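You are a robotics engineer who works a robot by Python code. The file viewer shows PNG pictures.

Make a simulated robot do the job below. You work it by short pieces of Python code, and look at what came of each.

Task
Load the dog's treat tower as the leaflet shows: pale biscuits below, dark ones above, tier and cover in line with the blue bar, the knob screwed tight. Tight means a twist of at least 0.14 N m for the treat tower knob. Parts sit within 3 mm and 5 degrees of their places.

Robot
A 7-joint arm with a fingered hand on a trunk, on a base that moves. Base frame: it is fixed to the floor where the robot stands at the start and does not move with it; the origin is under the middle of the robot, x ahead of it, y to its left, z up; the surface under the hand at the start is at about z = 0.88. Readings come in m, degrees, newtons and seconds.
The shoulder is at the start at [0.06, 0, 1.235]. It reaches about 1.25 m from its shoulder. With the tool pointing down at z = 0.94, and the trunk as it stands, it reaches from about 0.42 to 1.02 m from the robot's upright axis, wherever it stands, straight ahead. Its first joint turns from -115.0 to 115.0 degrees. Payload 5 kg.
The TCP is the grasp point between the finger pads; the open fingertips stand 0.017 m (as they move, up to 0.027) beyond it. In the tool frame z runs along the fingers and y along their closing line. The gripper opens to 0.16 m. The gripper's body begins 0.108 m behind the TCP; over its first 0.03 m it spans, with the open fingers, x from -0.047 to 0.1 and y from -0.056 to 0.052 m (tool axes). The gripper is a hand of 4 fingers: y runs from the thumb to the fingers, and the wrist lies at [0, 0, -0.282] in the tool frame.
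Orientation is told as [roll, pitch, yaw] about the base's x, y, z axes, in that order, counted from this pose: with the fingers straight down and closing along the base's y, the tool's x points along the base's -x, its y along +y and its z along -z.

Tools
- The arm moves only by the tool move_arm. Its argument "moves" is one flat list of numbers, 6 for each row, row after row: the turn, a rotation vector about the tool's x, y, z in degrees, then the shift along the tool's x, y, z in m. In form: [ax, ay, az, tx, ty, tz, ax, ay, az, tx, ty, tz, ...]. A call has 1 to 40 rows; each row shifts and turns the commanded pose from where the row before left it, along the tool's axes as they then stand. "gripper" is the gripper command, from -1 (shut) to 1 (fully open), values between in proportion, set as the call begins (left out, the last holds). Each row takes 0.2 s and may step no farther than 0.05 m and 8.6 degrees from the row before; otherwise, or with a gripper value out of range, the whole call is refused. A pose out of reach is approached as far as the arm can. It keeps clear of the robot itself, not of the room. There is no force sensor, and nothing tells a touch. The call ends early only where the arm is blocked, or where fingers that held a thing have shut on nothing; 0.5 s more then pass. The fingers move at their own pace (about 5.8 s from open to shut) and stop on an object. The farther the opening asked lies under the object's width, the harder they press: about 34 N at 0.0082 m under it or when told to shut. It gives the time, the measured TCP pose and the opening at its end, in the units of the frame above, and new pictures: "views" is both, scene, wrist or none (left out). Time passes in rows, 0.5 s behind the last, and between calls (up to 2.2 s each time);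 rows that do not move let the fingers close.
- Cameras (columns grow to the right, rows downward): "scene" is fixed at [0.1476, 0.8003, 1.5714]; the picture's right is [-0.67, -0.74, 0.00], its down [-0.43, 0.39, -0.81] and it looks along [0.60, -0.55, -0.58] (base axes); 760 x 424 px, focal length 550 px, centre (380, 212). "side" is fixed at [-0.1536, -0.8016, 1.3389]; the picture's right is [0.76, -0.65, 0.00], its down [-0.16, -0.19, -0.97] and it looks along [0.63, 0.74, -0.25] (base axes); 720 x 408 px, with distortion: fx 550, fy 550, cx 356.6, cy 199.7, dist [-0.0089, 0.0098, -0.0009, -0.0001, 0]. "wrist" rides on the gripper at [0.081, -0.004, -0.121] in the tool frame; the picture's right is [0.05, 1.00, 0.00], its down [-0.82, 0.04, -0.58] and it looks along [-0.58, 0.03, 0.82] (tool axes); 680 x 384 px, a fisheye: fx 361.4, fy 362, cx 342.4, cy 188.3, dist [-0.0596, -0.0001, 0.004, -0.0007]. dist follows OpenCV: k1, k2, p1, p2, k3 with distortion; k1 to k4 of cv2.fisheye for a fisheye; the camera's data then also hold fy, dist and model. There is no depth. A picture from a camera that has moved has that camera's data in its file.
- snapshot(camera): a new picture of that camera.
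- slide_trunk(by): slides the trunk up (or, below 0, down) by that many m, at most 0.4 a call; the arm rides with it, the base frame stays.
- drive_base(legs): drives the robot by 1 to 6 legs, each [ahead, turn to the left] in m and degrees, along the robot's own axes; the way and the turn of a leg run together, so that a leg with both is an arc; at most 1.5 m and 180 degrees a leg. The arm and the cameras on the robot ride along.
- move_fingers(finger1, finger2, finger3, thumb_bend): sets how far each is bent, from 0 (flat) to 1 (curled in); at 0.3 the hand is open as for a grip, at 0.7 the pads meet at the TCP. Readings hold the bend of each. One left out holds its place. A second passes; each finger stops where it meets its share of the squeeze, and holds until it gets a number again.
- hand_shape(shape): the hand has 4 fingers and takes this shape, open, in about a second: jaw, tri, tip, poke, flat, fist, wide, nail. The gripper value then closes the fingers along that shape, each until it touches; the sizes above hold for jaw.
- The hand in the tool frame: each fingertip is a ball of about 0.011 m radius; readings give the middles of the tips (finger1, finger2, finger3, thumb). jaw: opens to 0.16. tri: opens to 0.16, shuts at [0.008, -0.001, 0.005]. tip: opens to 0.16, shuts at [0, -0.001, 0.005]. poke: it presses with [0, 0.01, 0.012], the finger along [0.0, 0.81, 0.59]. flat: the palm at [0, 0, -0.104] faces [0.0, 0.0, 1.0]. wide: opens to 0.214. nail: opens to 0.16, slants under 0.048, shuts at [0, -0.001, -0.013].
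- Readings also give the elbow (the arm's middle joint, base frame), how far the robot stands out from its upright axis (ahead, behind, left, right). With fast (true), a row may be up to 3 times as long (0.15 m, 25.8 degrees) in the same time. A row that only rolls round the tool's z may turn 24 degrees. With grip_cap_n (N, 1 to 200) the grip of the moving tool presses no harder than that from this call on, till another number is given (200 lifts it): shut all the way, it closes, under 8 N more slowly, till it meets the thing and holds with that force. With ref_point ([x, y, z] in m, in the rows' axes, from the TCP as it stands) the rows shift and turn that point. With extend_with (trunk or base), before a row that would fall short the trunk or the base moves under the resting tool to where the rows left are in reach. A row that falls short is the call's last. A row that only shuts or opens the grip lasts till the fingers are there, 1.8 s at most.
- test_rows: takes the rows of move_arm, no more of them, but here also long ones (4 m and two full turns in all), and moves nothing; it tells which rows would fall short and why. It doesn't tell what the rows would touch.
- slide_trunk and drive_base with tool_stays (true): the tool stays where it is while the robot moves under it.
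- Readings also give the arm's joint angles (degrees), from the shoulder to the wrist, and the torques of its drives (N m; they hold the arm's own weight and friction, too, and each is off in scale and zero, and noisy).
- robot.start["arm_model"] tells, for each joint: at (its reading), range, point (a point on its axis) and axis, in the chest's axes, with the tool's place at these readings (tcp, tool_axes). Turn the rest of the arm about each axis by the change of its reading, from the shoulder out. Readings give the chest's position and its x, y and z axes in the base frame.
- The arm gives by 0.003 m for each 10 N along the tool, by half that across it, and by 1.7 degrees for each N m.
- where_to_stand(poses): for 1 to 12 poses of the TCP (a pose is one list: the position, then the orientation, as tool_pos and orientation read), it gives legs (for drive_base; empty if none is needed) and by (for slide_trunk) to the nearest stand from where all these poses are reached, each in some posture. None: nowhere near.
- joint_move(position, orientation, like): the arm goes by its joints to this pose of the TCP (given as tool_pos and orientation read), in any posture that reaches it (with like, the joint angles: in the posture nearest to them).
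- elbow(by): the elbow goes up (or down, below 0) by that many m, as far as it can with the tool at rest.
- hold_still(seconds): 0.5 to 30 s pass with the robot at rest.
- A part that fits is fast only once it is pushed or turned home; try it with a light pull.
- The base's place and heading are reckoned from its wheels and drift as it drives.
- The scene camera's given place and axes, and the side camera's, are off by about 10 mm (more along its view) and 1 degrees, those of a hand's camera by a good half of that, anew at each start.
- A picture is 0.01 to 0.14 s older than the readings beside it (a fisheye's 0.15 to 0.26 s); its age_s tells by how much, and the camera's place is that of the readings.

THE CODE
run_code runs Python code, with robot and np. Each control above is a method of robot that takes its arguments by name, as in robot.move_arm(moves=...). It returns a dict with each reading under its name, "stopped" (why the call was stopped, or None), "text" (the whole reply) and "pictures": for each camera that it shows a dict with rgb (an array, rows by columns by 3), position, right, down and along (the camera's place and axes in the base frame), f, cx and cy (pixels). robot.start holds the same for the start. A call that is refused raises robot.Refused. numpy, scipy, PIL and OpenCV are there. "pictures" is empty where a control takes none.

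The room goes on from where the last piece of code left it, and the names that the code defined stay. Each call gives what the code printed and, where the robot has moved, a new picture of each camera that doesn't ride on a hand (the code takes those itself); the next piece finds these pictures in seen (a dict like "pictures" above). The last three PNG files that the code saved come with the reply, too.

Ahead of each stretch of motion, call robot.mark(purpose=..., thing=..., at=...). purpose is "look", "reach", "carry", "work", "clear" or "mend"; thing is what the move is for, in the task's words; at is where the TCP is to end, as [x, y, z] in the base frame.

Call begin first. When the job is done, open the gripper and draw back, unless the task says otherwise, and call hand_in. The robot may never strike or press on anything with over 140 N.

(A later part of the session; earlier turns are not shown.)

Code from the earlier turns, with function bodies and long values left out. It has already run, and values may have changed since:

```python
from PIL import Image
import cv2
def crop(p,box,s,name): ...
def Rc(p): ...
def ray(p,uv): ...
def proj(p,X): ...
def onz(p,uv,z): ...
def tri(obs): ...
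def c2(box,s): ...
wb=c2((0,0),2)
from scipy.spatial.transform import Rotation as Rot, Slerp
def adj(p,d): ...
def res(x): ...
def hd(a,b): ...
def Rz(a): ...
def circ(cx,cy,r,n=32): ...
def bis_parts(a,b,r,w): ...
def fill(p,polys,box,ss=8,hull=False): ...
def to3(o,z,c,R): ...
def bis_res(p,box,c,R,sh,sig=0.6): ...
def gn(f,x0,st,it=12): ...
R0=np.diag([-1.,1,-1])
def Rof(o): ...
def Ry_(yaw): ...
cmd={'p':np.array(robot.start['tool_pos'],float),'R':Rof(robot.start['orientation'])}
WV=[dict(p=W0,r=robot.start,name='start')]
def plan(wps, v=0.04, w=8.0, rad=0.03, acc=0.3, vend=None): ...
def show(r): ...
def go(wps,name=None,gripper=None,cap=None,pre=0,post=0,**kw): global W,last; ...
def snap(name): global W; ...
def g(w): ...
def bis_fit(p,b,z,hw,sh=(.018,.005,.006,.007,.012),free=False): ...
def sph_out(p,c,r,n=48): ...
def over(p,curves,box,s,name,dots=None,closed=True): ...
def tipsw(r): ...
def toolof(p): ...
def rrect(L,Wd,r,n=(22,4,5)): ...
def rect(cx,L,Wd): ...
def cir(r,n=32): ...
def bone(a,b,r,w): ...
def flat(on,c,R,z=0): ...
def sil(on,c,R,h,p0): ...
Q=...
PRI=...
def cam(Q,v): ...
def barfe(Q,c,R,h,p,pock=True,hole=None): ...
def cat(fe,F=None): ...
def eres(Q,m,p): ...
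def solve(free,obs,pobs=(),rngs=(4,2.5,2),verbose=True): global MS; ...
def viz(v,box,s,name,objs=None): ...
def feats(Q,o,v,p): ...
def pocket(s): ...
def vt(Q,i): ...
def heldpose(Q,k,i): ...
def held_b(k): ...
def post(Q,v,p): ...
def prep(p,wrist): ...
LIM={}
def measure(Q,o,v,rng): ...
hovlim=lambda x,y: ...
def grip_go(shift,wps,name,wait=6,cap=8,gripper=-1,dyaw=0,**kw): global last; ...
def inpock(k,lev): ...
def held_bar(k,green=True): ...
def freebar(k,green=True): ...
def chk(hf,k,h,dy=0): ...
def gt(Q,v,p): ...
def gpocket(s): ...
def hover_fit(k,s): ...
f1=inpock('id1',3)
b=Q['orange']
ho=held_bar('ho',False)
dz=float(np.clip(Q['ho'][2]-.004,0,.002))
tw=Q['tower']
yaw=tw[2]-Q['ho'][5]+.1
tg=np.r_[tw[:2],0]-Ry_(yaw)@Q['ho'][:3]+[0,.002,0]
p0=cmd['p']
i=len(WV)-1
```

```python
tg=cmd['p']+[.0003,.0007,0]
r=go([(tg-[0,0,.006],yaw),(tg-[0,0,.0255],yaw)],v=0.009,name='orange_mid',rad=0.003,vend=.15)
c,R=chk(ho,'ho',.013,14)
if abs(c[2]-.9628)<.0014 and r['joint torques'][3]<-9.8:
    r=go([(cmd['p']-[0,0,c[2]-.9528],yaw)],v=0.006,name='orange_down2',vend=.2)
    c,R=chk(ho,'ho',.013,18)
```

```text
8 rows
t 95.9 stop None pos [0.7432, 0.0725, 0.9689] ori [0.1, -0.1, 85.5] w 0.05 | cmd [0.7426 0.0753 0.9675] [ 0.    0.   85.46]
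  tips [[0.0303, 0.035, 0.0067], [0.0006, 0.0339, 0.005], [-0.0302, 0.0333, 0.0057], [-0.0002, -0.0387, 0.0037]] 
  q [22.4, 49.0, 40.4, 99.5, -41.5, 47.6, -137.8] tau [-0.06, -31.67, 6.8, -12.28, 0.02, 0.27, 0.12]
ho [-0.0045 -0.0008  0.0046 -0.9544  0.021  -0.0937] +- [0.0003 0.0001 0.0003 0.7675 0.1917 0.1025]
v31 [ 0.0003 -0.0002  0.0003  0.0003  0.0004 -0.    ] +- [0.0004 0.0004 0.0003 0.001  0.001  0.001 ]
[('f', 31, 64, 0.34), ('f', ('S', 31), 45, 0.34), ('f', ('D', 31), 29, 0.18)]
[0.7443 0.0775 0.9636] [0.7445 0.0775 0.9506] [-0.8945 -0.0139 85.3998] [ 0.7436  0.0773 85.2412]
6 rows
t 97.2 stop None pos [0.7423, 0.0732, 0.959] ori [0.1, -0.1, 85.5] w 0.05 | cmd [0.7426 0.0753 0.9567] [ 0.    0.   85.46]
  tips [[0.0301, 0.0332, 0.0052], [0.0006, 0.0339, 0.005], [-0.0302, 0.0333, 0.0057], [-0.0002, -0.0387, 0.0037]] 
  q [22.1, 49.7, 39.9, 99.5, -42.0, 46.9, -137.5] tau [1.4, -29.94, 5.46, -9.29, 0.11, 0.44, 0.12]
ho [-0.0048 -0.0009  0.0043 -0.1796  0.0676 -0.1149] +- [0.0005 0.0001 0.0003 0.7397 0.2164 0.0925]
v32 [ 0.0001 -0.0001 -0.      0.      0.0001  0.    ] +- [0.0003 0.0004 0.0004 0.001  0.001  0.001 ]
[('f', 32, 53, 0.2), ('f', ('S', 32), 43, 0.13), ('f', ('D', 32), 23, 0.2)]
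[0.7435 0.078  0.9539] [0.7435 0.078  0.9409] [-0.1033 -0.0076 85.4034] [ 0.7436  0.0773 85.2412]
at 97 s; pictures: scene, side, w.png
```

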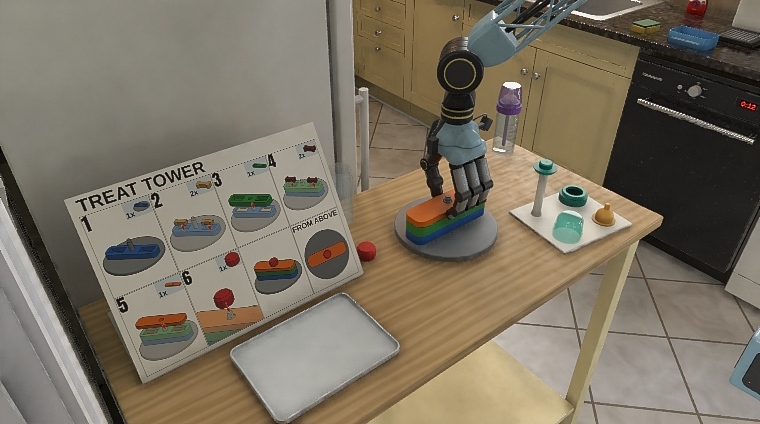

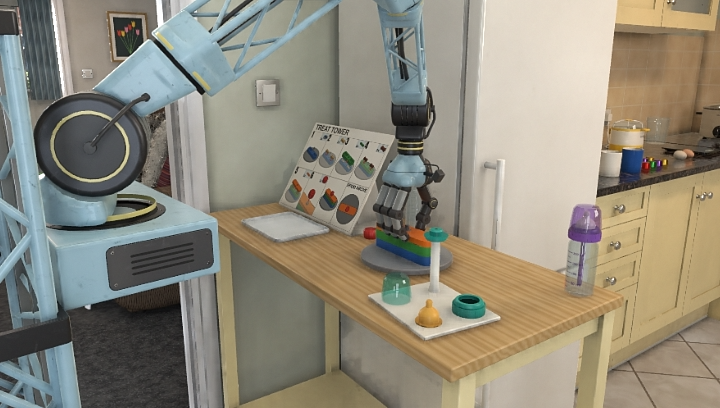

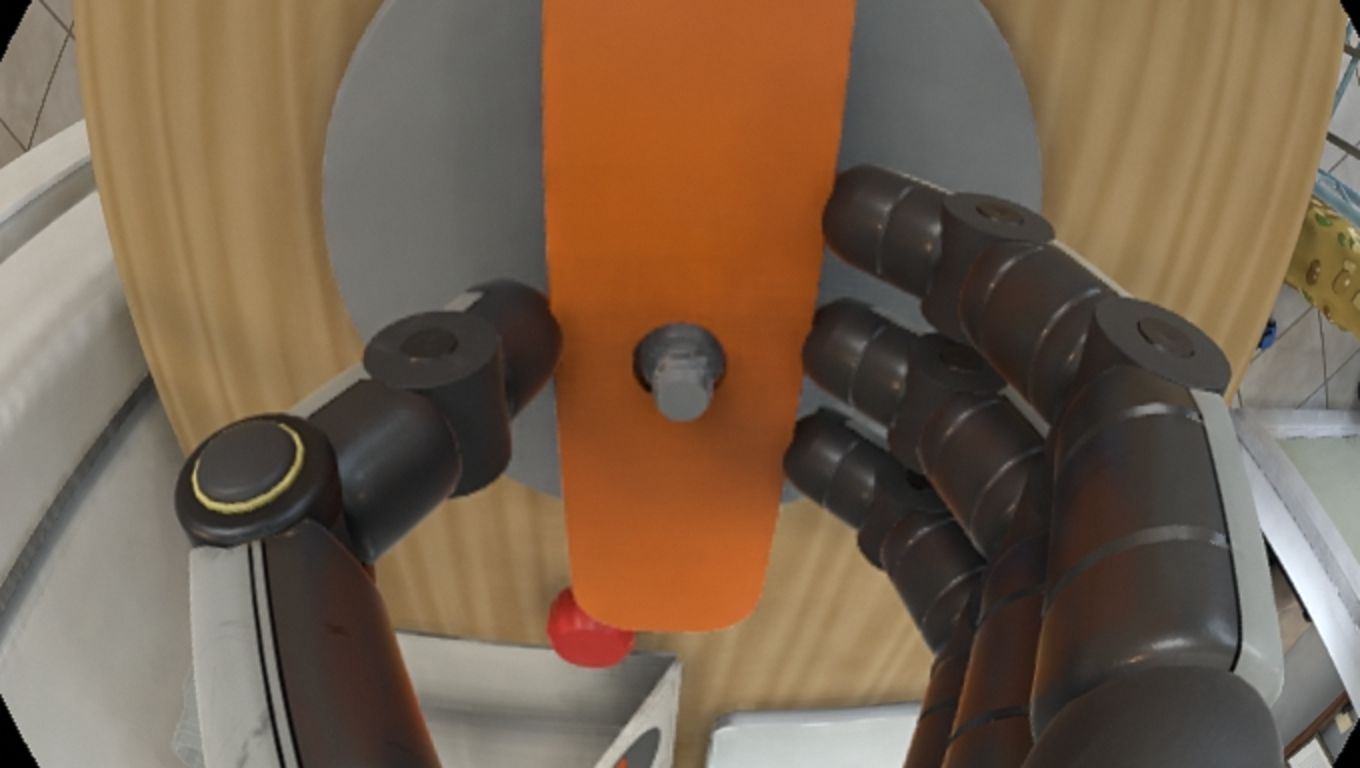

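```python
print([(i,v['name'],v['r']['bend']) for i,v in enumerate(WV) if i in(3,4,5,9,20,25)])
LB=Q['p_leaf_br'];LT=Q['p_leaf_tr'];LL=Q['p_leaf_bl'];print(LB,LT,LL,Q['knob'])
edge=LB+np.linspace(0,1,40)[:,None]*(LT-LB)
def krings(c,R=np.eye(3),prof=((.0155,0),(.018,.007),(.018,.017),(.0155,.024))): return [to3(circ(0,0,r_),z,c,R) for r_,z in prof]
kc=np.r_[Q['knob'],.880]
over(cam(Q,7),[edge]+krings(kc),(230,245,380,384),7,'a.png',closed=False)
ims=[]
for v,box,s in[(1,(290,226,340,276),10),(7,(255,257,325,327),500/70),('D',(358,221,383,246),20),('S',(351,236,381,266),500/30),(12,(15,178,85,248),500/70)]:
    over(cam(Q,v),[edge]+krings(kc),box,s,'t.png',closed=False);a=np.array(Image.open('t.png').resize((360,360)));over(cam(Q,v),[],box,s,'t.png');ims.append(np.r_[a,np.array(Image.open('t.png').resize((360,360)))])
Image.fromarray(np.concatenate(ims,1)).save('b.png')
over(cam(Q,1),[edge]+krings(kc),(230,220,400,384),6,'c.png',closed=False)
import os;os.remove('t.png')
```

```text
[(3, 'pale1_down', [0.01, 0.61, 0.01, 0.61]), (4, 'pale1_grip', [0.12, 0.68, 0.11, 0.67]), (5, 'pale1_hover', [0.27, 0.68, 0.27, 0.67]), (9, 'pale2_hover', [0.25, 0.69, 0.27, 0.66]), (20, 'dark2_hover', [0.27, 0.68, 0.19, 0.67]), (25, 'dark1_hover', [0.27, 0.68, 0.27, 0.67])]
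[0.7517 0.3017 0.8846] [0.9011 0.2885 1.1461] [0.7871 0.72   0.8853] [0.7902 0.2601]
at 97 s; pictures: a.png, b.png, c.png
```

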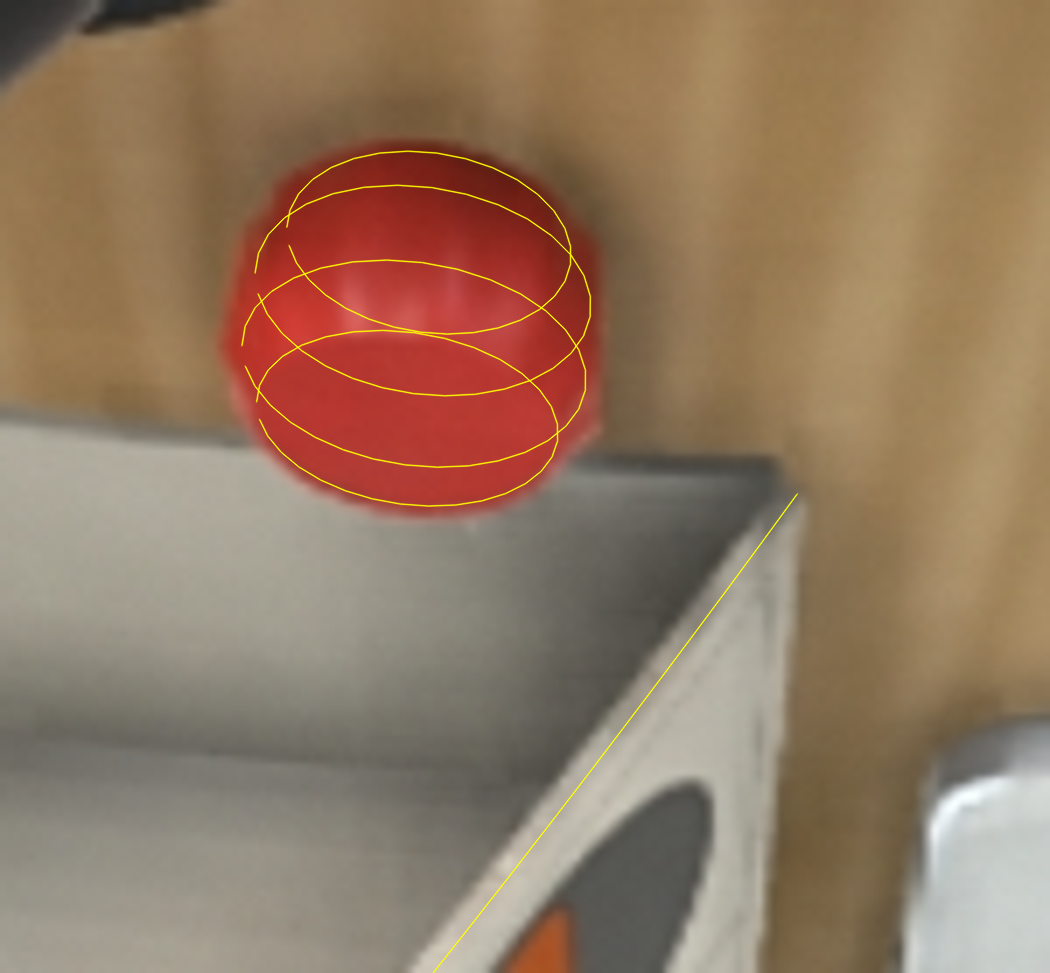

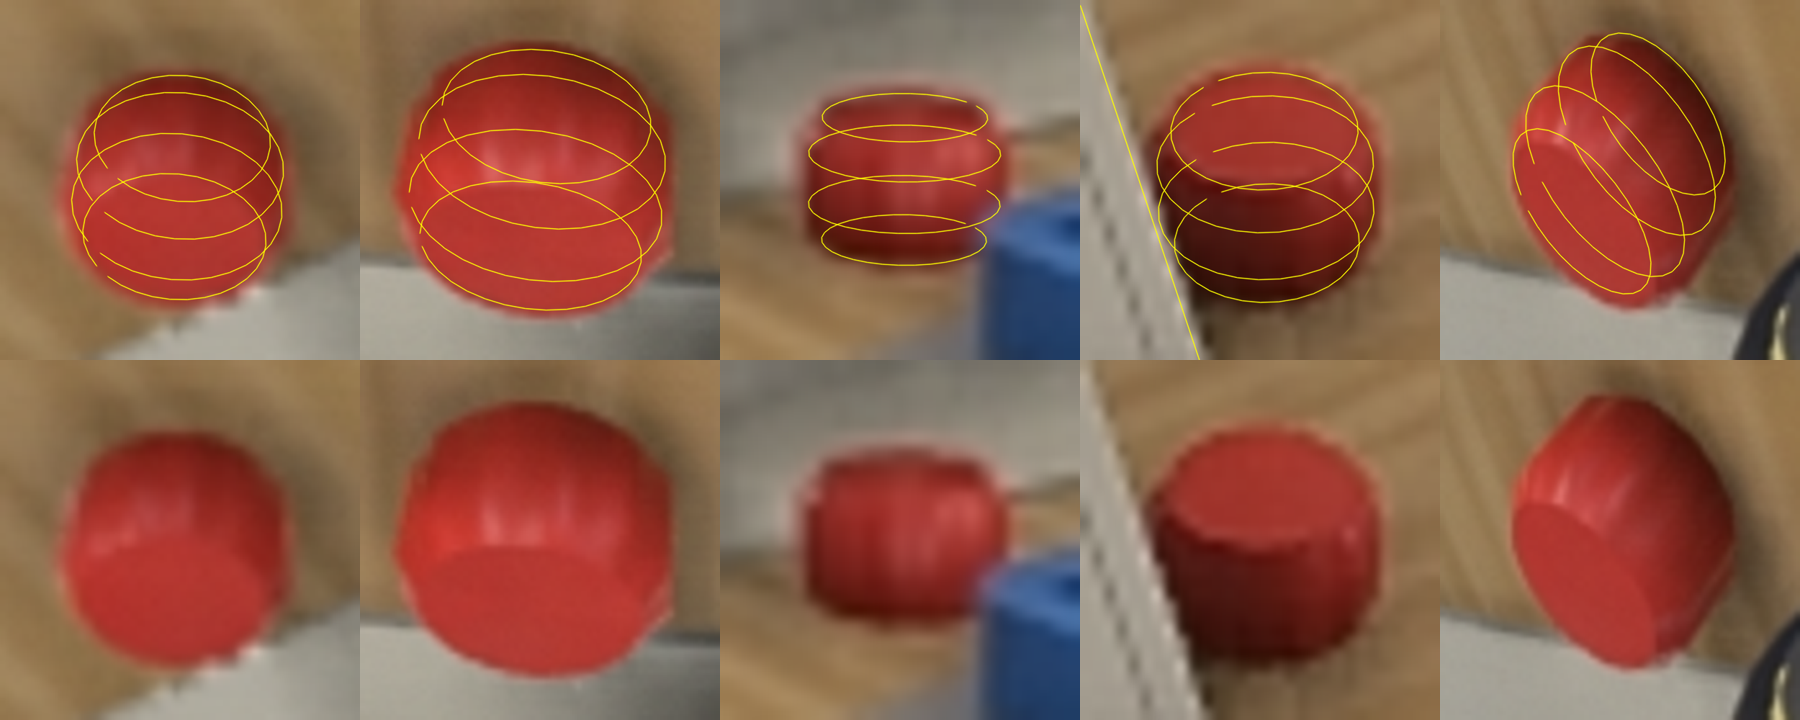

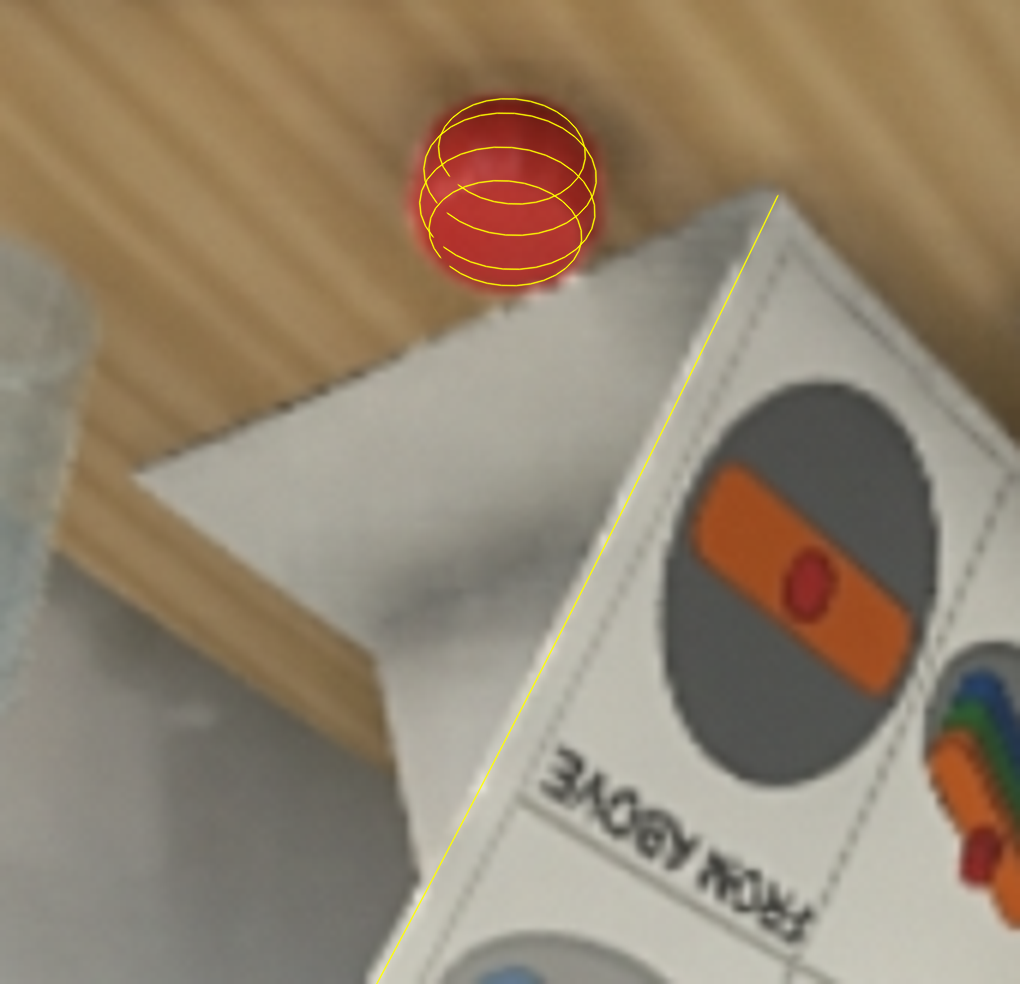

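```python
def intool(i,uv,xp):
    p=cam(Q,i);t,R=vt(Q,i);o=R.T@(p['position']-t);d=R.T@ray(p,uv)[0];return o+d*(xp-o[0])/d[0]
for i,l in[(3,[((932,355),.012),((1068,497),.013),((462,344),.015),((268,462),.019),((1262,305),.042),((1288,398),.043)]),(1,[((1052,378),.012),((1140,520),.013),((334,347),.015),((188,482),.019)])]:
    print(i,[intool(i,wb(*uv),xp)[1:] for uv,xp in l])
J3=np.array([intool(3,wb(*uv),xp) for uv,xp in[((932,355),.012),((1068,497),.013),((462,344),.015),((268,462),.019),((1262,305),.042),((1288,398),.043)]])
J1=np.array([intool(1,wb(*uv),xp) for uv,xp in[((1052,378),.012),((1140,520),.013),((334,347),.015),((188,482),.019)]])
def hand(w):
    a=(w-.035)/(.098-.035);J=J3[:4]*(1-a)+J1*a;J[:,0]=0;parts={}
    def chain(ps,r): ps=np.array(ps,float);X=np.concatenate([np.linspace(ps[k],ps[k+1],10) for k in range(len(ps)-1)]);return X,np.interp(np.linspace(0,1,len(X)),[0,.33,1],r)
    parts['f2']=chain([[0,w/2+.011,.006],J[0],J[1],[0,.036,-.115]],[.011,.015,.017])
    parts['th']=chain([[0,-w/2-.013,.004],J[2],J[3],[0,-.036,-.115]],[.013,.018,.022])
    for n,xx in(('f1',.03),('f3',-.03)):
        parts[n]=chain([[xx,.125,-.015],[xx,*J3[4,1:]],[xx,*J3[5,1:]],[xx,.036,-.115]],[.011,.015,.017])
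    parts['f3b']=chain([[-.03,.095,.004],[-.03,.09,-.025],[-.03,.075,-.06],[-.03,.036,-.115]],[.011,.015,.017])
    G=np.array([[x_,y_,z_] for x_ in np.linspace(-.05,.05,21) for y_ in np.linspace(-.057,.055,23) for z_ in np.linspace(-.167,-.104,5)]);parts['palm']=(G,np.zeros(len(G)))
    return parts
e1=(LT-LB)/np.linalg.norm(LT-LB);e2=(LL-LB)/np.linalg.norm(LL-LB)
def dboard(X):
    d=X-LB;return np.linalg.norm(d-np.outer(np.clip(d@e1,0,.302),e1)-np.outer(np.clip(d@e2,0,.42),e2),axis=1)
def dbot(X): return np.hypot(np.clip(np.hypot(X[:,0]-.921,X[:,1]-.219)-.03,0,None),np.clip(X[:,2]-1.012,0,None))
def Rt(yaw,lean,roll): return Ry_(yaw)@Rot.from_euler('yx',[-lean,-roll],degrees=True).as_matrix()
R=Rt(0,10,5);print('wrist',R@[0,0,-.282])
GP=np.array([0,-.001,.005]);kc=np.r_[Q['knob'],.896]
H=hand(.054)
for yaw in(55,62,70,78,85):
    for lean,roll in((0,0),(5,2),(7,2.5),(9,3),(12,3)):
        R=Rt(yaw,lean,roll);t=kc-R@GP
        print(yaw,lean,roll,{k:round(1e3*float((dboard(X@R.T+t)-r_).min())) for k,(X,r_) in H.items()},'bottle',round(1e3*min((dbot(X@R.T+t)-r_).min() for X,r_ in H.values())))
```

```text
3 [array([ 0.0458, -0.0141]), array([ 0.0579, -0.0536]), array([-0.0388, -0.0214]), array([-0.0584, -0.0587]), array([ 0.1021, -0.0375]), array([ 0.0792, -0.068 ])]
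1 [array([ 0.0704, -0.0199]), array([ 0.0701, -0.0596]), array([-0.0632, -0.0236]), array([-0.0705, -0.0647])]
wrist [-0.049  -0.0242  0.2767]
55 0 0 {'f2': 4, 'th': 34, 'f1': 66, 'f3': 27, 'f3b': 18, 'palm': 2} bottle 31
55 5 2 {'f2': 6, 'th': 45, 'f1': 68, 'f3': 30, 'f3b': 21, 'palm': 7} bottle 32
55 7 2.5 {'f2': 6, 'th': 49, 'f1': 69, 'f3': 32, 'f3b': 22, 'palm': 11} bottle 33
55 9 3 {'f2': 6, 'th': 53, 'f1': 69, 'f3': 34, 'f3b': 23, 'palm': 15} bottle 34
55 12 3 {'f2': 6, 'th': 58, 'f1': 70, 'f3': 39, 'f3b': 23, 'palm': 22} bottle 36
62 0 0 {'f2': 10, 'th': 30, 'f1': 69, 'f3': 31, 'f3b': 26, 'palm': 1} bottle 28
62 5 2 {'f2': 11, 'th': 41, 'f1': 73, 'f3': 34, 'f3b': 28, 'palm': 6} bottle 28
62 7 2.5 {'f2': 11, 'th': 45, 'f1': 74, 'f3': 36, 'f3b': 29, 'palm': 10} bottle 28
62 9 3 {'f2': 11, 'th': 49, 'f1': 74, 'f3': 38, 'f3b': 30, 'palm': 14} bottle 29
62 12 3 {'f2': 11, 'th': 55, 'f1': 75, 'f3': 42, 'f3b': 31, 'palm': 21} bottle 30
70 0 0 {'f2': 16, 'th': 25, 'f1': 71, 'f3': 36, 'f3b': 34, 'palm': 1} bottle 26
70 5 2 {'f2': 17, 'th': 36, 'f1': 77, 'f3': 38, 'f3b': 36, 'palm': 4} bottle 24
70 7 2.5 {'f2': 17, 'th': 41, 'f1': 79, 'f3': 39, 'f3b': 36, 'palm': 8} bottle 24
70 9 3 {'f2': 17, 'th': 45, 'f1': 81, 'f3': 41, 'f3b': 37, 'palm': 12} bottle 24
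70 12 3 {'f2': 17, 'th': 51, 'f1': 81, 'f3': 45, 'f3b': 38, 'palm': 18} bottle 25
78 0 0 {'f2': 22, 'th': 20, 'f1': 73, 'f3': 41, 'f3b': 40, 'palm': 0} bottle 26
78 5 2 {'f2': 22, 'th': 31, 'f1': 79, 'f3': 42, 'f3b': 42, 'palm': 1} bottle 23
78 7 2.5 {'f2': 22, 'th': 36, 'f1': 81, 'f3': 43, 'f3b': 42, 'palm': 5} bottle 23
78 9 3 {'f2': 22, 'th': 40, 'f1': 84, 'f3': 44, 'f3b': 43, 'palm': 9} bottle 22
78 12 3 {'f2': 22, 'th': 46, 'f1': 88, 'f3': 48, 'f3b': 44, 'palm': 15} bottle 22
85 0 0 {'f2': 27, 'th': 16, 'f1': 74, 'f3': 45, 'f3b': 45, 'palm': 0} bottle 28
85 5 2 {'f2': 27, 'th': 27, 'f1': 80, 'f3': 45, 'f3b': 45, 'palm': 0} bottle 24
85 7 2.5 {'f2': 27, 'th': 31, 'f1': 82, 'f3': 46, 'f3b': 46, 'palm': 2} bottle 23
85 9 3 {'f2': 27, 'th': 35, 'f1': 85, 'f3': 47, 'f3b': 47, 'palm': 6} bottle 22
85 12 3 {'f2': 27, 'th': 41, 'f1': 89, 'f3': 50, 'f3b': 48, 'palm': 12} bottle 21
at 97 s; pictures: none, as the robot has not moved
```

```python
RK=Rt(64,7,2.5);tk=np.r_[Q['knob'],.8965]-RK@GP+[-.0005,.002,0]
p0=cmd['p']
wp=[([p0[0],p0[1],1.012],cmd['R']),(tk+[-.008,-.012,.095],RK),(tk+[-.001,-.001,.026],RK)]
kw=dict(v=0.021,vend=0.15)
rows,_,_=plan(wp,**kw);p,R=cmd['p'].copy(),cmd['R'].copy();out=[]
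def dtower(X):
    d=(X-np.r_[Q['tower'][:2],0])@Rz(Q['tower'][2]);a=np.linalg.norm(np.clip(np.c_[np.abs(d[:,0])-.098,np.abs(d[:,1])-.027,d[:,2]-.954],0,None),axis=1)
    return np.minimum(a,np.hypot(np.clip(np.hypot(d[:,0],d[:,1])-.007,0,None),np.clip(d[:,2]-.967,0,None)))
for k,row in enumerate(rows):
    p=p+R@row[3:];R=R@Rot.from_rotvec(row[:3],degrees=True).as_matrix();w_=max(.054,.16-.0055*(k+1));Hh=hand(w_);Hh.pop('f3b')
    out.append([w_]+[min((f(X@R.T+p)-r_).min() for X,r_ in Hh.values()) for f in(dboard,dbot,dtower)])
out=np.array(out);print(out)
assert out[:,1:].min()>.009
robot.mark(purpose='clear',thing='orange cover',at=list(cmd['p']))
r=robot.hand_shape(shape='tip');show(r);last=r;snap('orange_rel');crop(W,(0,0,680,384),2,'a.png')
robot.mark(purpose='reach',thing='red knob',at=list(tk))
r=go(wp,name='knob_above',gripper=g(0.054),**kw)
```

```text
[[0.1545 0.1785 0.129  0.0468]
 [0.149  0.1793 0.1298 0.0473]
 [0.1435 0.181  0.1309 0.0498]
 [0.138  0.1795 0.1293 0.0559]
 [0.1325 0.1719 0.1232 0.0583]
 [0.127  0.1574 0.1109 0.0551]
 [0.1215 0.1408 0.0969 0.0503]
 [0.116  0.1244 0.0835 0.0457]
 [0.1105 0.108  0.071  0.0416]
 [0.105  0.0918 0.0597 0.0449]
 [0.0995 0.0757 0.0504 0.0535]
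 [0.094  0.0599 0.0435 0.0583]
 [0.0885 0.0473 0.0393 0.0625]
 [0.083  0.0362 0.0347 0.0653]
 [0.0775 0.029  0.0297 0.0651]
 [0.072  0.0238 0.0277 0.0633]
 [0.0665 0.0199 0.0277 0.063 ]
 [0.061  0.0171 0.0279 0.0634]
 [0.0555 0.0153 0.0285 0.0635]
 [0.054  0.0147 0.0286 0.0636]]
t 98.1 stop None pos [0.7423, 0.0738, 0.9552] ori [0.1, -0.1, 85.5] w 0.1589 | cmd [0.7426 0.0753 0.9567] [ 0.    0.   85.46]
  tips [[0.0295, 0.113, -0.0073], [0.0005, 0.0869, 0.0076], [-0.0295, 0.1159, -0.0072], [0.0003, -0.0891, 0.0057]] 
  q [21.9, 49.8, 39.8, 99.6, -42.1, 46.7, -137.3] tau [0.09, -31.59, 6.22, -10.65, 0.06, 0.36, 0.07]
20 rows
t 102.5 stop None pos [0.7877, 0.2595, 0.9272] ori [2.6, -6.8, 63.4] w 0.0541 | cmd [0.7877 0.2609 0.9275] [ 2.52 -6.99 63.69]
  tips [[0.0305, 0.1249, -0.0144], [0.0004, 0.0355, 0.0065], [-0.0298, 0.1248, -0.0149], [0.0001, -0.0405, 0.0036]] 
  q [6.1, 57.0, 36.6, 86.7, -34.1, 44.7, -113.3] tau [-0.03, -35.47, 6.8, -11.67, 0.28, 0.19, 0.09]
at 102 s; pictures: scene, side, a.png, w.png
```

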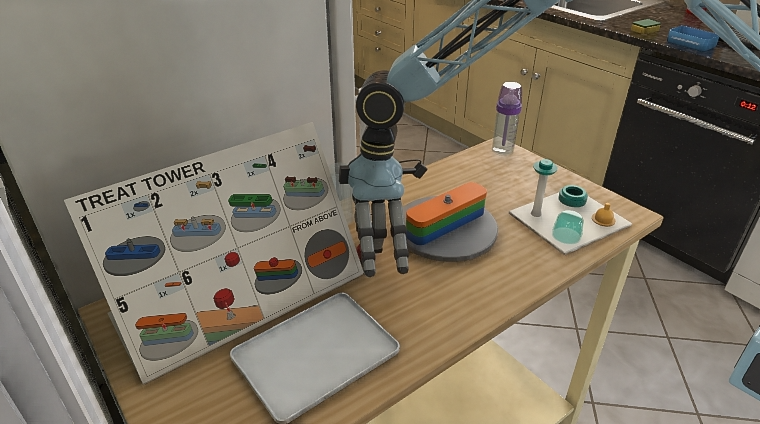

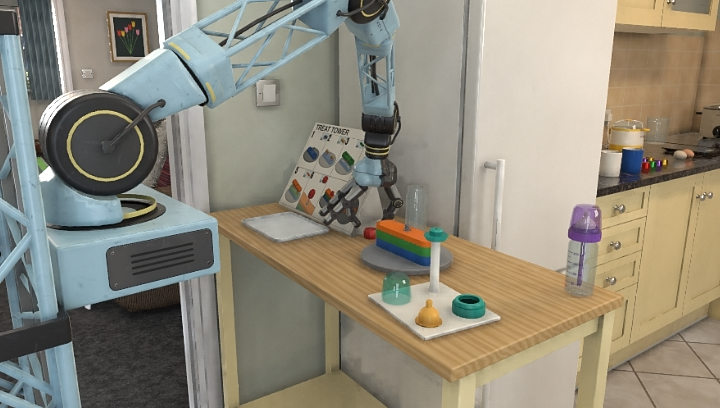

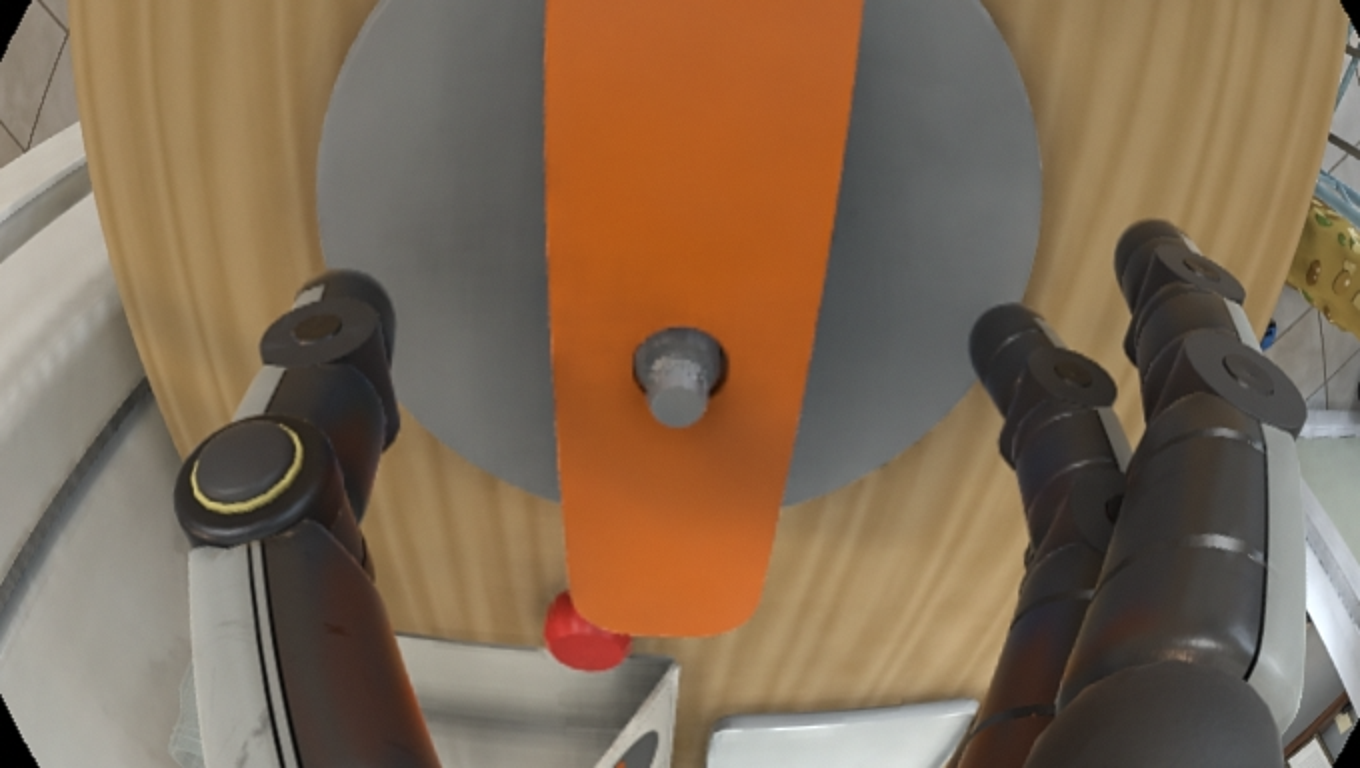

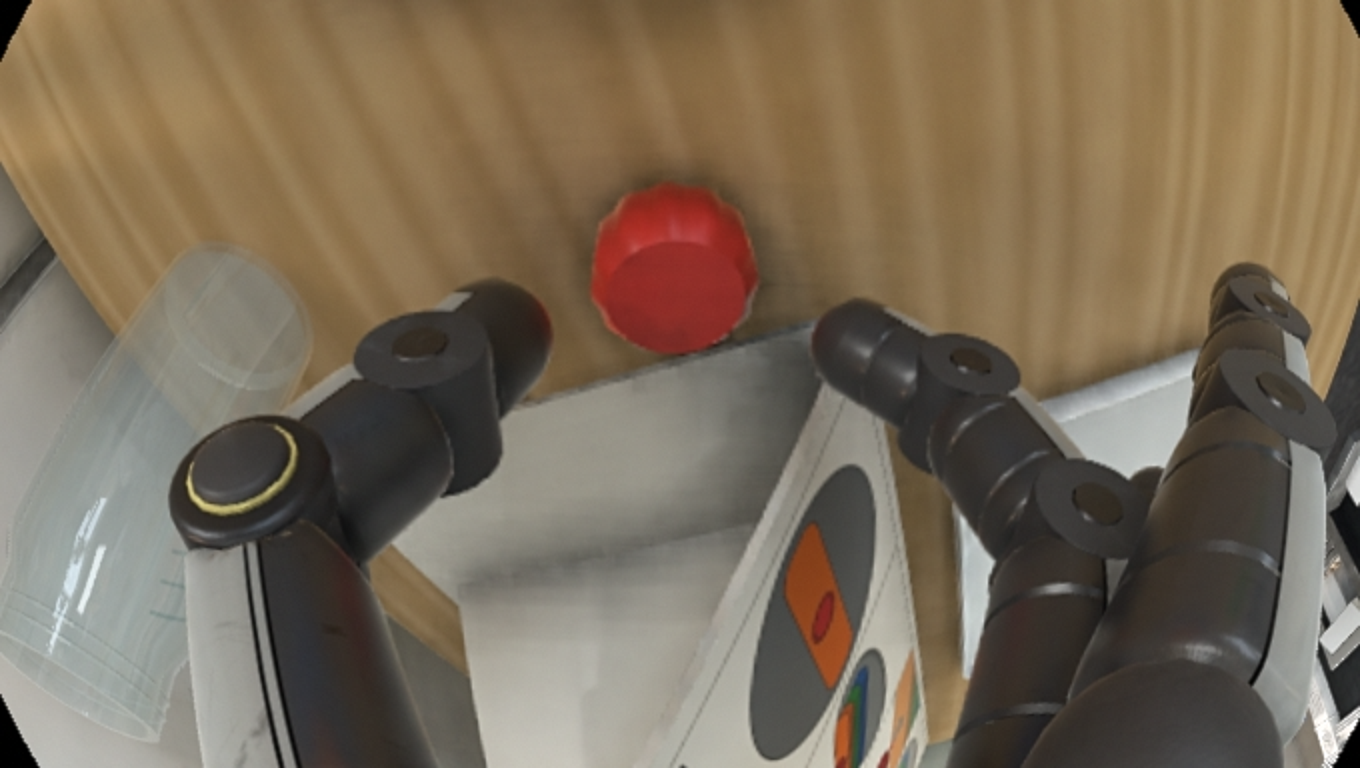

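```python
i=len(WV)-1;cam(Q,i);print(i)
Q['kt']=np.r_[Q['knob'],.017]
def ktop(Q,v,p): return [flat(cir(Q['kt'][2],40),np.r_[Q['kt'][:2],.904],np.eye(3))]
solve(['kt'],[(ktop,i)],rngs=(4,2,1.5))
t,R=vt(Q,i);print(t,t+R@GP)
def ortho(p,c,R,half,n=600):
    s=np.linspace(-half,half,n);A,Bb=np.meshgrid(s,-s);X=c+np.c_[A.ravel(),Bb.ravel(),0*A.ravel()]@R.T;u=proj(p,X)-.5
    return cv2.remap(p['rgb'],u[:,0].reshape(n,n).astype(np.float32),u[:,1].reshape(n,n).astype(np.float32),cv2.INTER_CUBIC)
im=ortho(cam(Q,i),np.r_[Q['kt'][:2],.901],Rz(64-90),.03,800);cv2.line(im,(0,400),(800,400),(255,255,0));cv2.line(im,(400,0),(400,800),(255,255,0));cv2.circle(im,(400,400),int(400*.02/.03),(255,255,0));Image.fromarray(im).save('a.png')
viz(i,(280,80,395,190),8,'b.png',[ktop])
Q['ot']=Q['tower'].copy()
def ot(Q,v,p):
    h=Q['h'];c=np.r_[Q['ot'][:2],Q['zt'][0]+h[:4].sum()];return barfe(Q,c,Rz(Q['ot'][2]),h[3],p,False)
def bt(Q,v,p):
    h=Q['h'];c=np.r_[Q['bt'][:2],Q['zt'][0]+h[:2].sum()];X,T,f,d=barfe(Q,c,Rz(Q['bt'][2]),h[1],p,False)[0]
    f=barfe(Q,np.r_[Q['tower'][:2],.918],Rz(Q['tower'][2]),h[1],p,False)[0][2];return [((X+d)[f],T[f])]
Q['bt']=Q['tower'].copy()
solve(['ot','bt'],[(o,(c_,i)) for o in(ot,bt) for c_ in'SD'],rngs=(2,2))
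```

```text
34
kt [0.7904 0.2607 0.0162] +- [0.0001 0.0001 0.0001]
[('f', 34, 34, 0.25)]
[0.7881 0.258  0.9278] [0.7891 0.2582 0.9228]
ot [ 0.7434  0.0767 84.7544] +- [0.0004 0.0007 0.4011]
bt [ 0.743   0.0776 85.8318] +- [0.0077 0.0018 6.1603]
[('f', ('S', 34), 72, 0.12), ('f', ('D', 34), 68, 0.19), ('f', ('S', 34), 4, 0.03), ('f', ('D', 34), 14, 0.12)]
at 102 s; pictures: a.png, b.png
```

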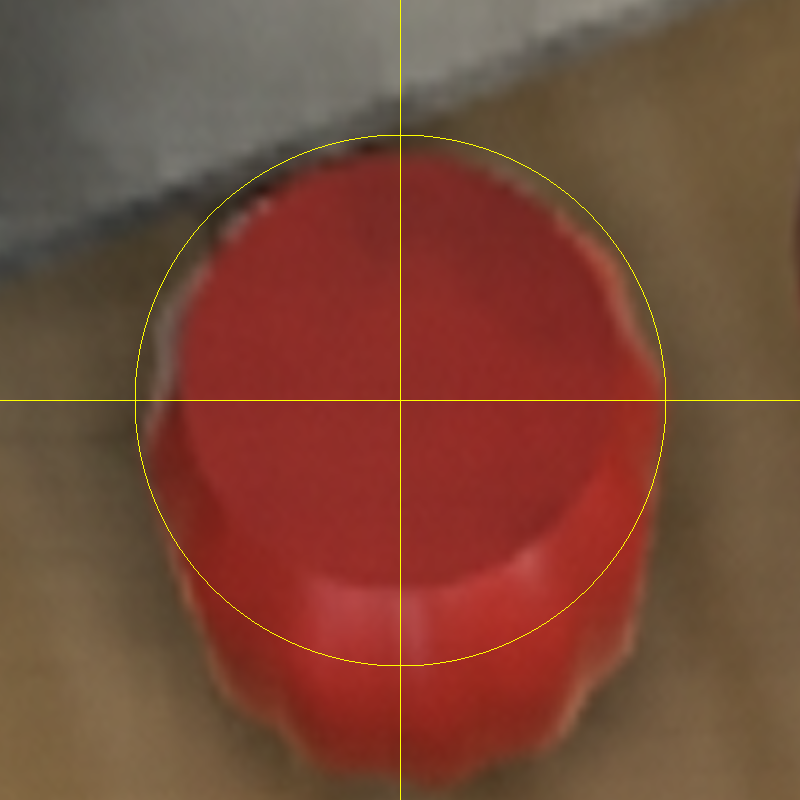

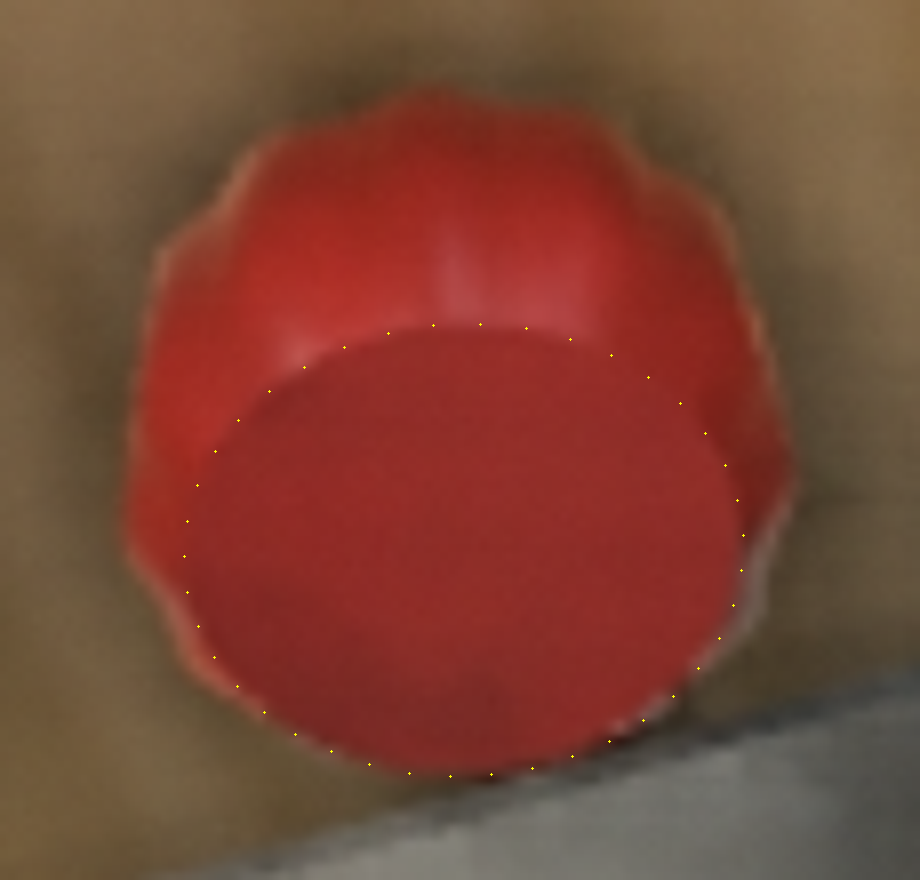

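```python
RK=Rt(60,7,2.5);tg=cmd['p']+[.0012,.0022,-.0262]
robot.mark(purpose='reach',thing='red knob',at=list(tg))
r=go([(tg,RK)],v=0.012,gripper=g(0.049),name='knob_down')
i=len(WV)-1;cam(Q,i)
Q['kc']=np.r_[Q['kt'][:2],.904]
def ktop2(Q,v,p): return [flat(cir(.0162,40),Q['kc'],np.eye(3))]
solve(['kt'],[(ktop,i)],rngs=(4,2,1.5))
t,R=vt(Q,i);print(t,t+R@GP);d=Ry_(60).T@(np.r_[Q['kt'][:2],.896]-(t+R@GP));print(d)
viz(i,(270,90,410,220),7,'b.png',[ktop,'tipf','tipt'])
```

```text
6 rows
t 104.0 stop None pos [0.7893, 0.2618, 0.9023] ori [2.6, -7.0, 59.5] w 0.0482 | cmd [0.7889 0.2631 0.9013] [ 2.52 -6.99 59.69]
  tips [[0.0305, 0.1249, -0.0144], [0.0001, 0.0339, 0.0058], [-0.0298, 0.1248, -0.0149], [0.0007, -0.0373, 0.0045]] 
  q [4.7, 58.5, 34.6, 86.4, -34.1, 42.2, -109.3] tau [0.76, -36.04, 6.48, -11.46, 0.27, 0.1, 0.14]
kt [0.7904 0.2621 0.0161] +- [0.0001 0.0002 0.0001]
[('f', 35, 29, 0.15)]
[0.7898 0.2629 0.9017] [0.7907 0.263  0.8967]
[ 0.001  -0.0001  0.0007]
at 104 s; pictures: scene, side, w.png, b.png
```

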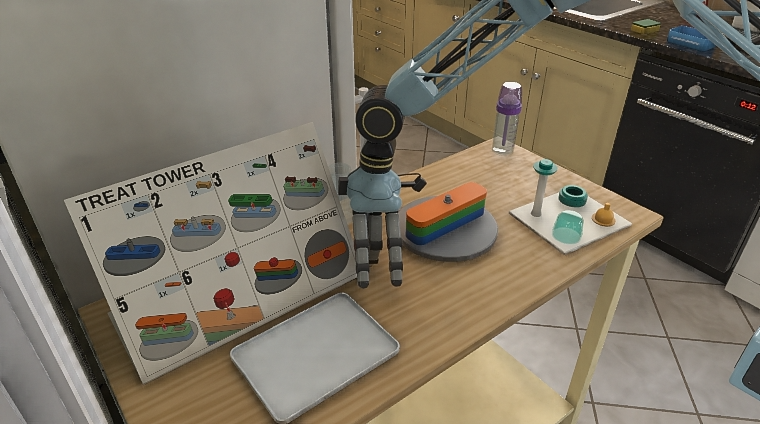

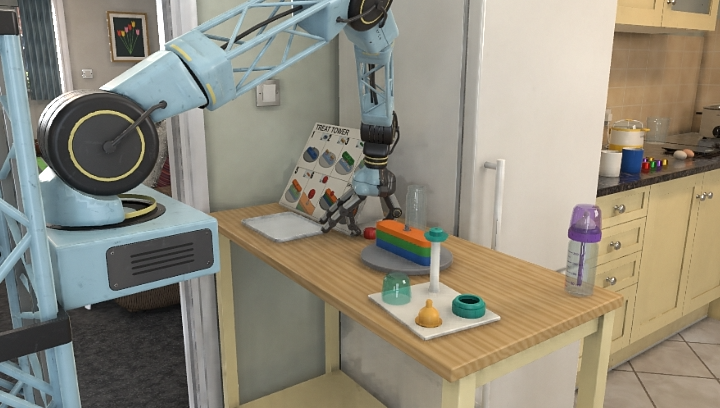

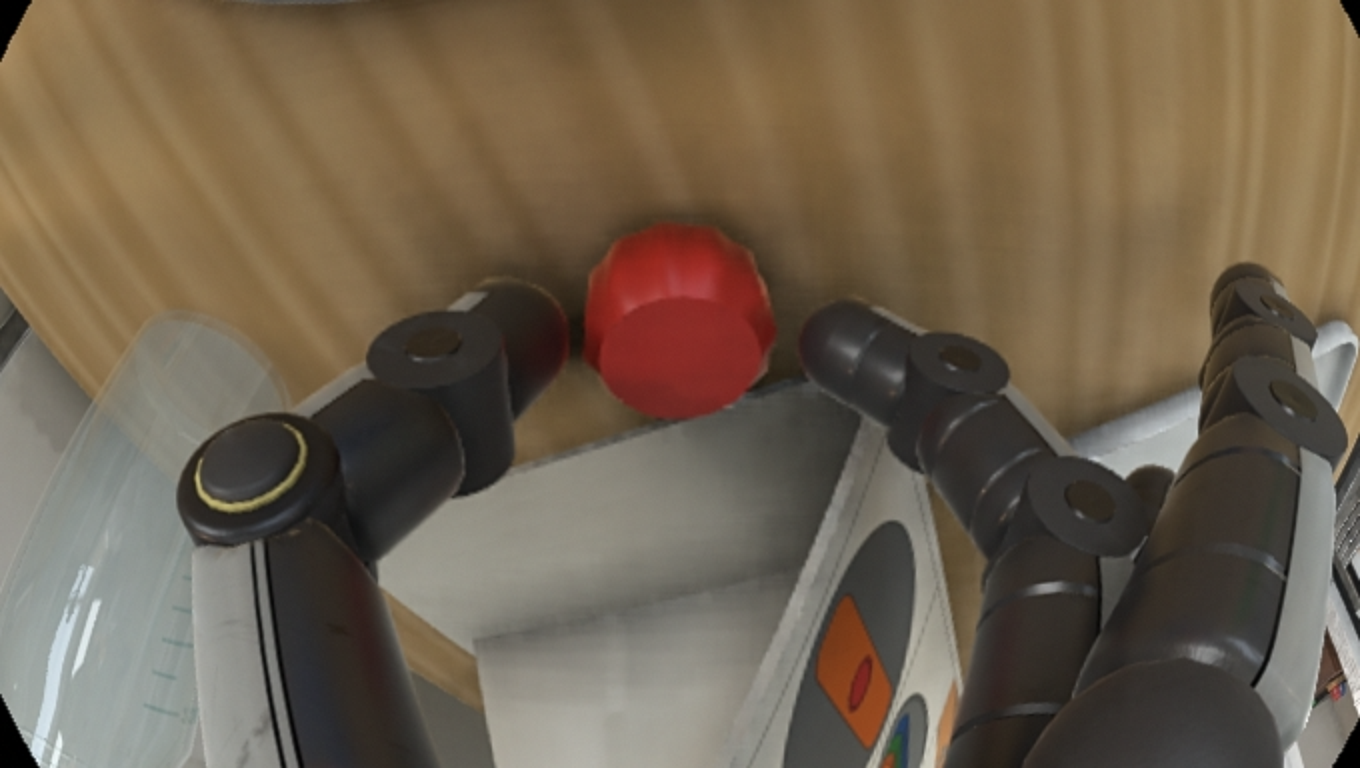

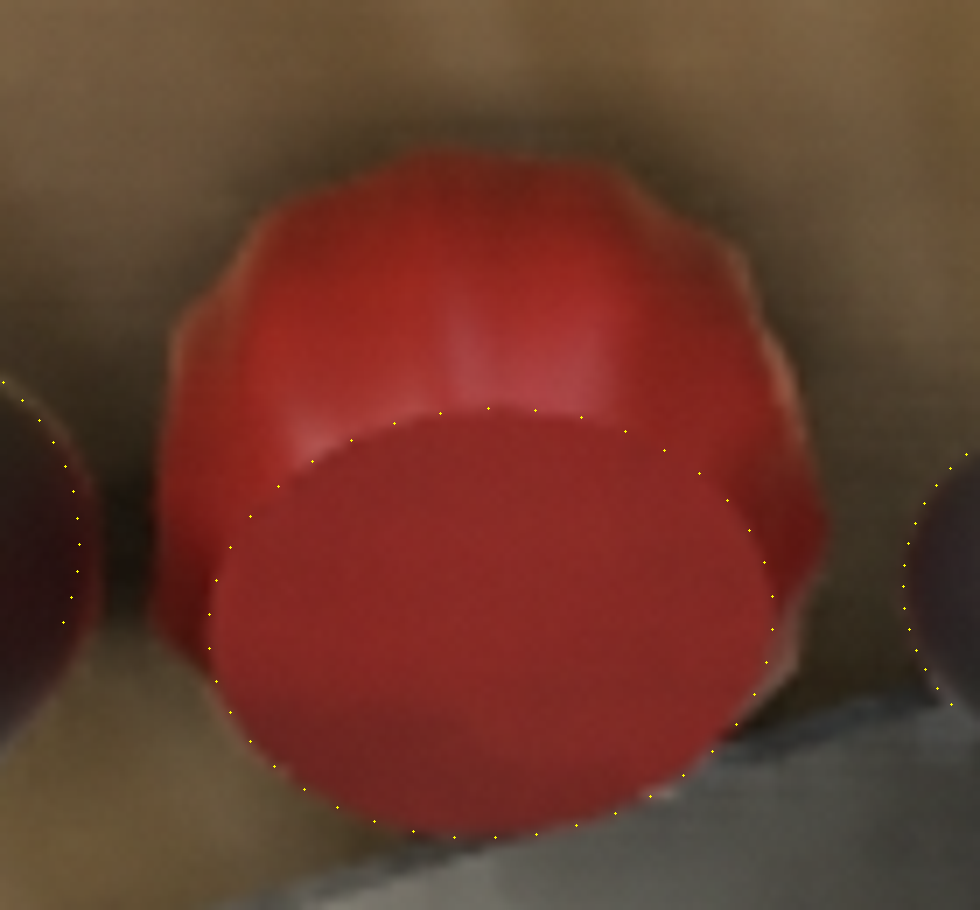

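```python
r=go([(cmd['p']+Ry_(60)@[.0008,0,.0002],RK)],gripper=-1,cap=18,post=4,name='knob_grip')
i=len(WV)-1;cam(Q,i)
def held_k(k):
    def f(Q,v,p):
        c,R=heldpose(Q,k,v[1] if isinstance(v,tuple) else v)
        X,T,fa,d=sil(cir(Q['kb'][0],48),c,R,Q['kb'][1],p['position'])
        ii=np.arange(15,34)
        return [flat(cir(.0161,40),c,R),((X+d)[ii],T[ii])]
    return f
Q['kb']=np.array([.019,.021]);hk=held_k('hk')
t,R=vt(Q,i-1);Q['hk']=np.r_[R.T@(np.r_[Q['kt'][:2],.904]-t),Rot.from_matrix(R0@R.T@Rz(60)).as_euler('xyz',degrees=True)];hk0=Q['hk'].copy();print(hk0)
solve(['kb'],[(hk,i-1)],rngs=(3,2,2))
PRI['hk']=(hk0,[.003,.003,.002,5,5,.1]);solve(['hk'],[(hk,i)],rngs=(4,3,2))
viz(i,(270,90,410,220),7,'b.png',[hk,'tipf','tipt'])
```

```text
5 rows
t 105.9 stop None pos [0.7887, 0.261, 0.9018] ori [2.6, -7.0, 59.5] w 0.0358 | cmd [0.7885 0.2625 0.9011] [ 2.52 -6.99 59.69]
  tips [[0.0294, 0.1015, 0.0021], [0.0008, 0.027, 0.0058], [-0.0296, 0.0977, 0.0026], [0.0002, -0.0297, 0.0049]] 
  q [4.8, 58.4, 34.6, 86.6, -34.2, 42.1, -109.4] tau [0.54, -36.02, 6.93, -11.85, 0.33, 0.2, 0.12]
[ 0.0001 -0.0008 -0.0024 -2.6188  6.9651  0.2544]
kb [0.0194 0.0217] +- [0.0004 0.001 ]
[('f', 35, 47, 0.27)]
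hk [-0.001   0.     -0.0038 -2.144   6.947   0.2544] +- [0.0003 0.0001 0.0005 0.7539 0.5462 0.1   ]
[('f', 36, 51, 0.23)]
at 106 s; pictures: scene, side, w.png, b.png
```

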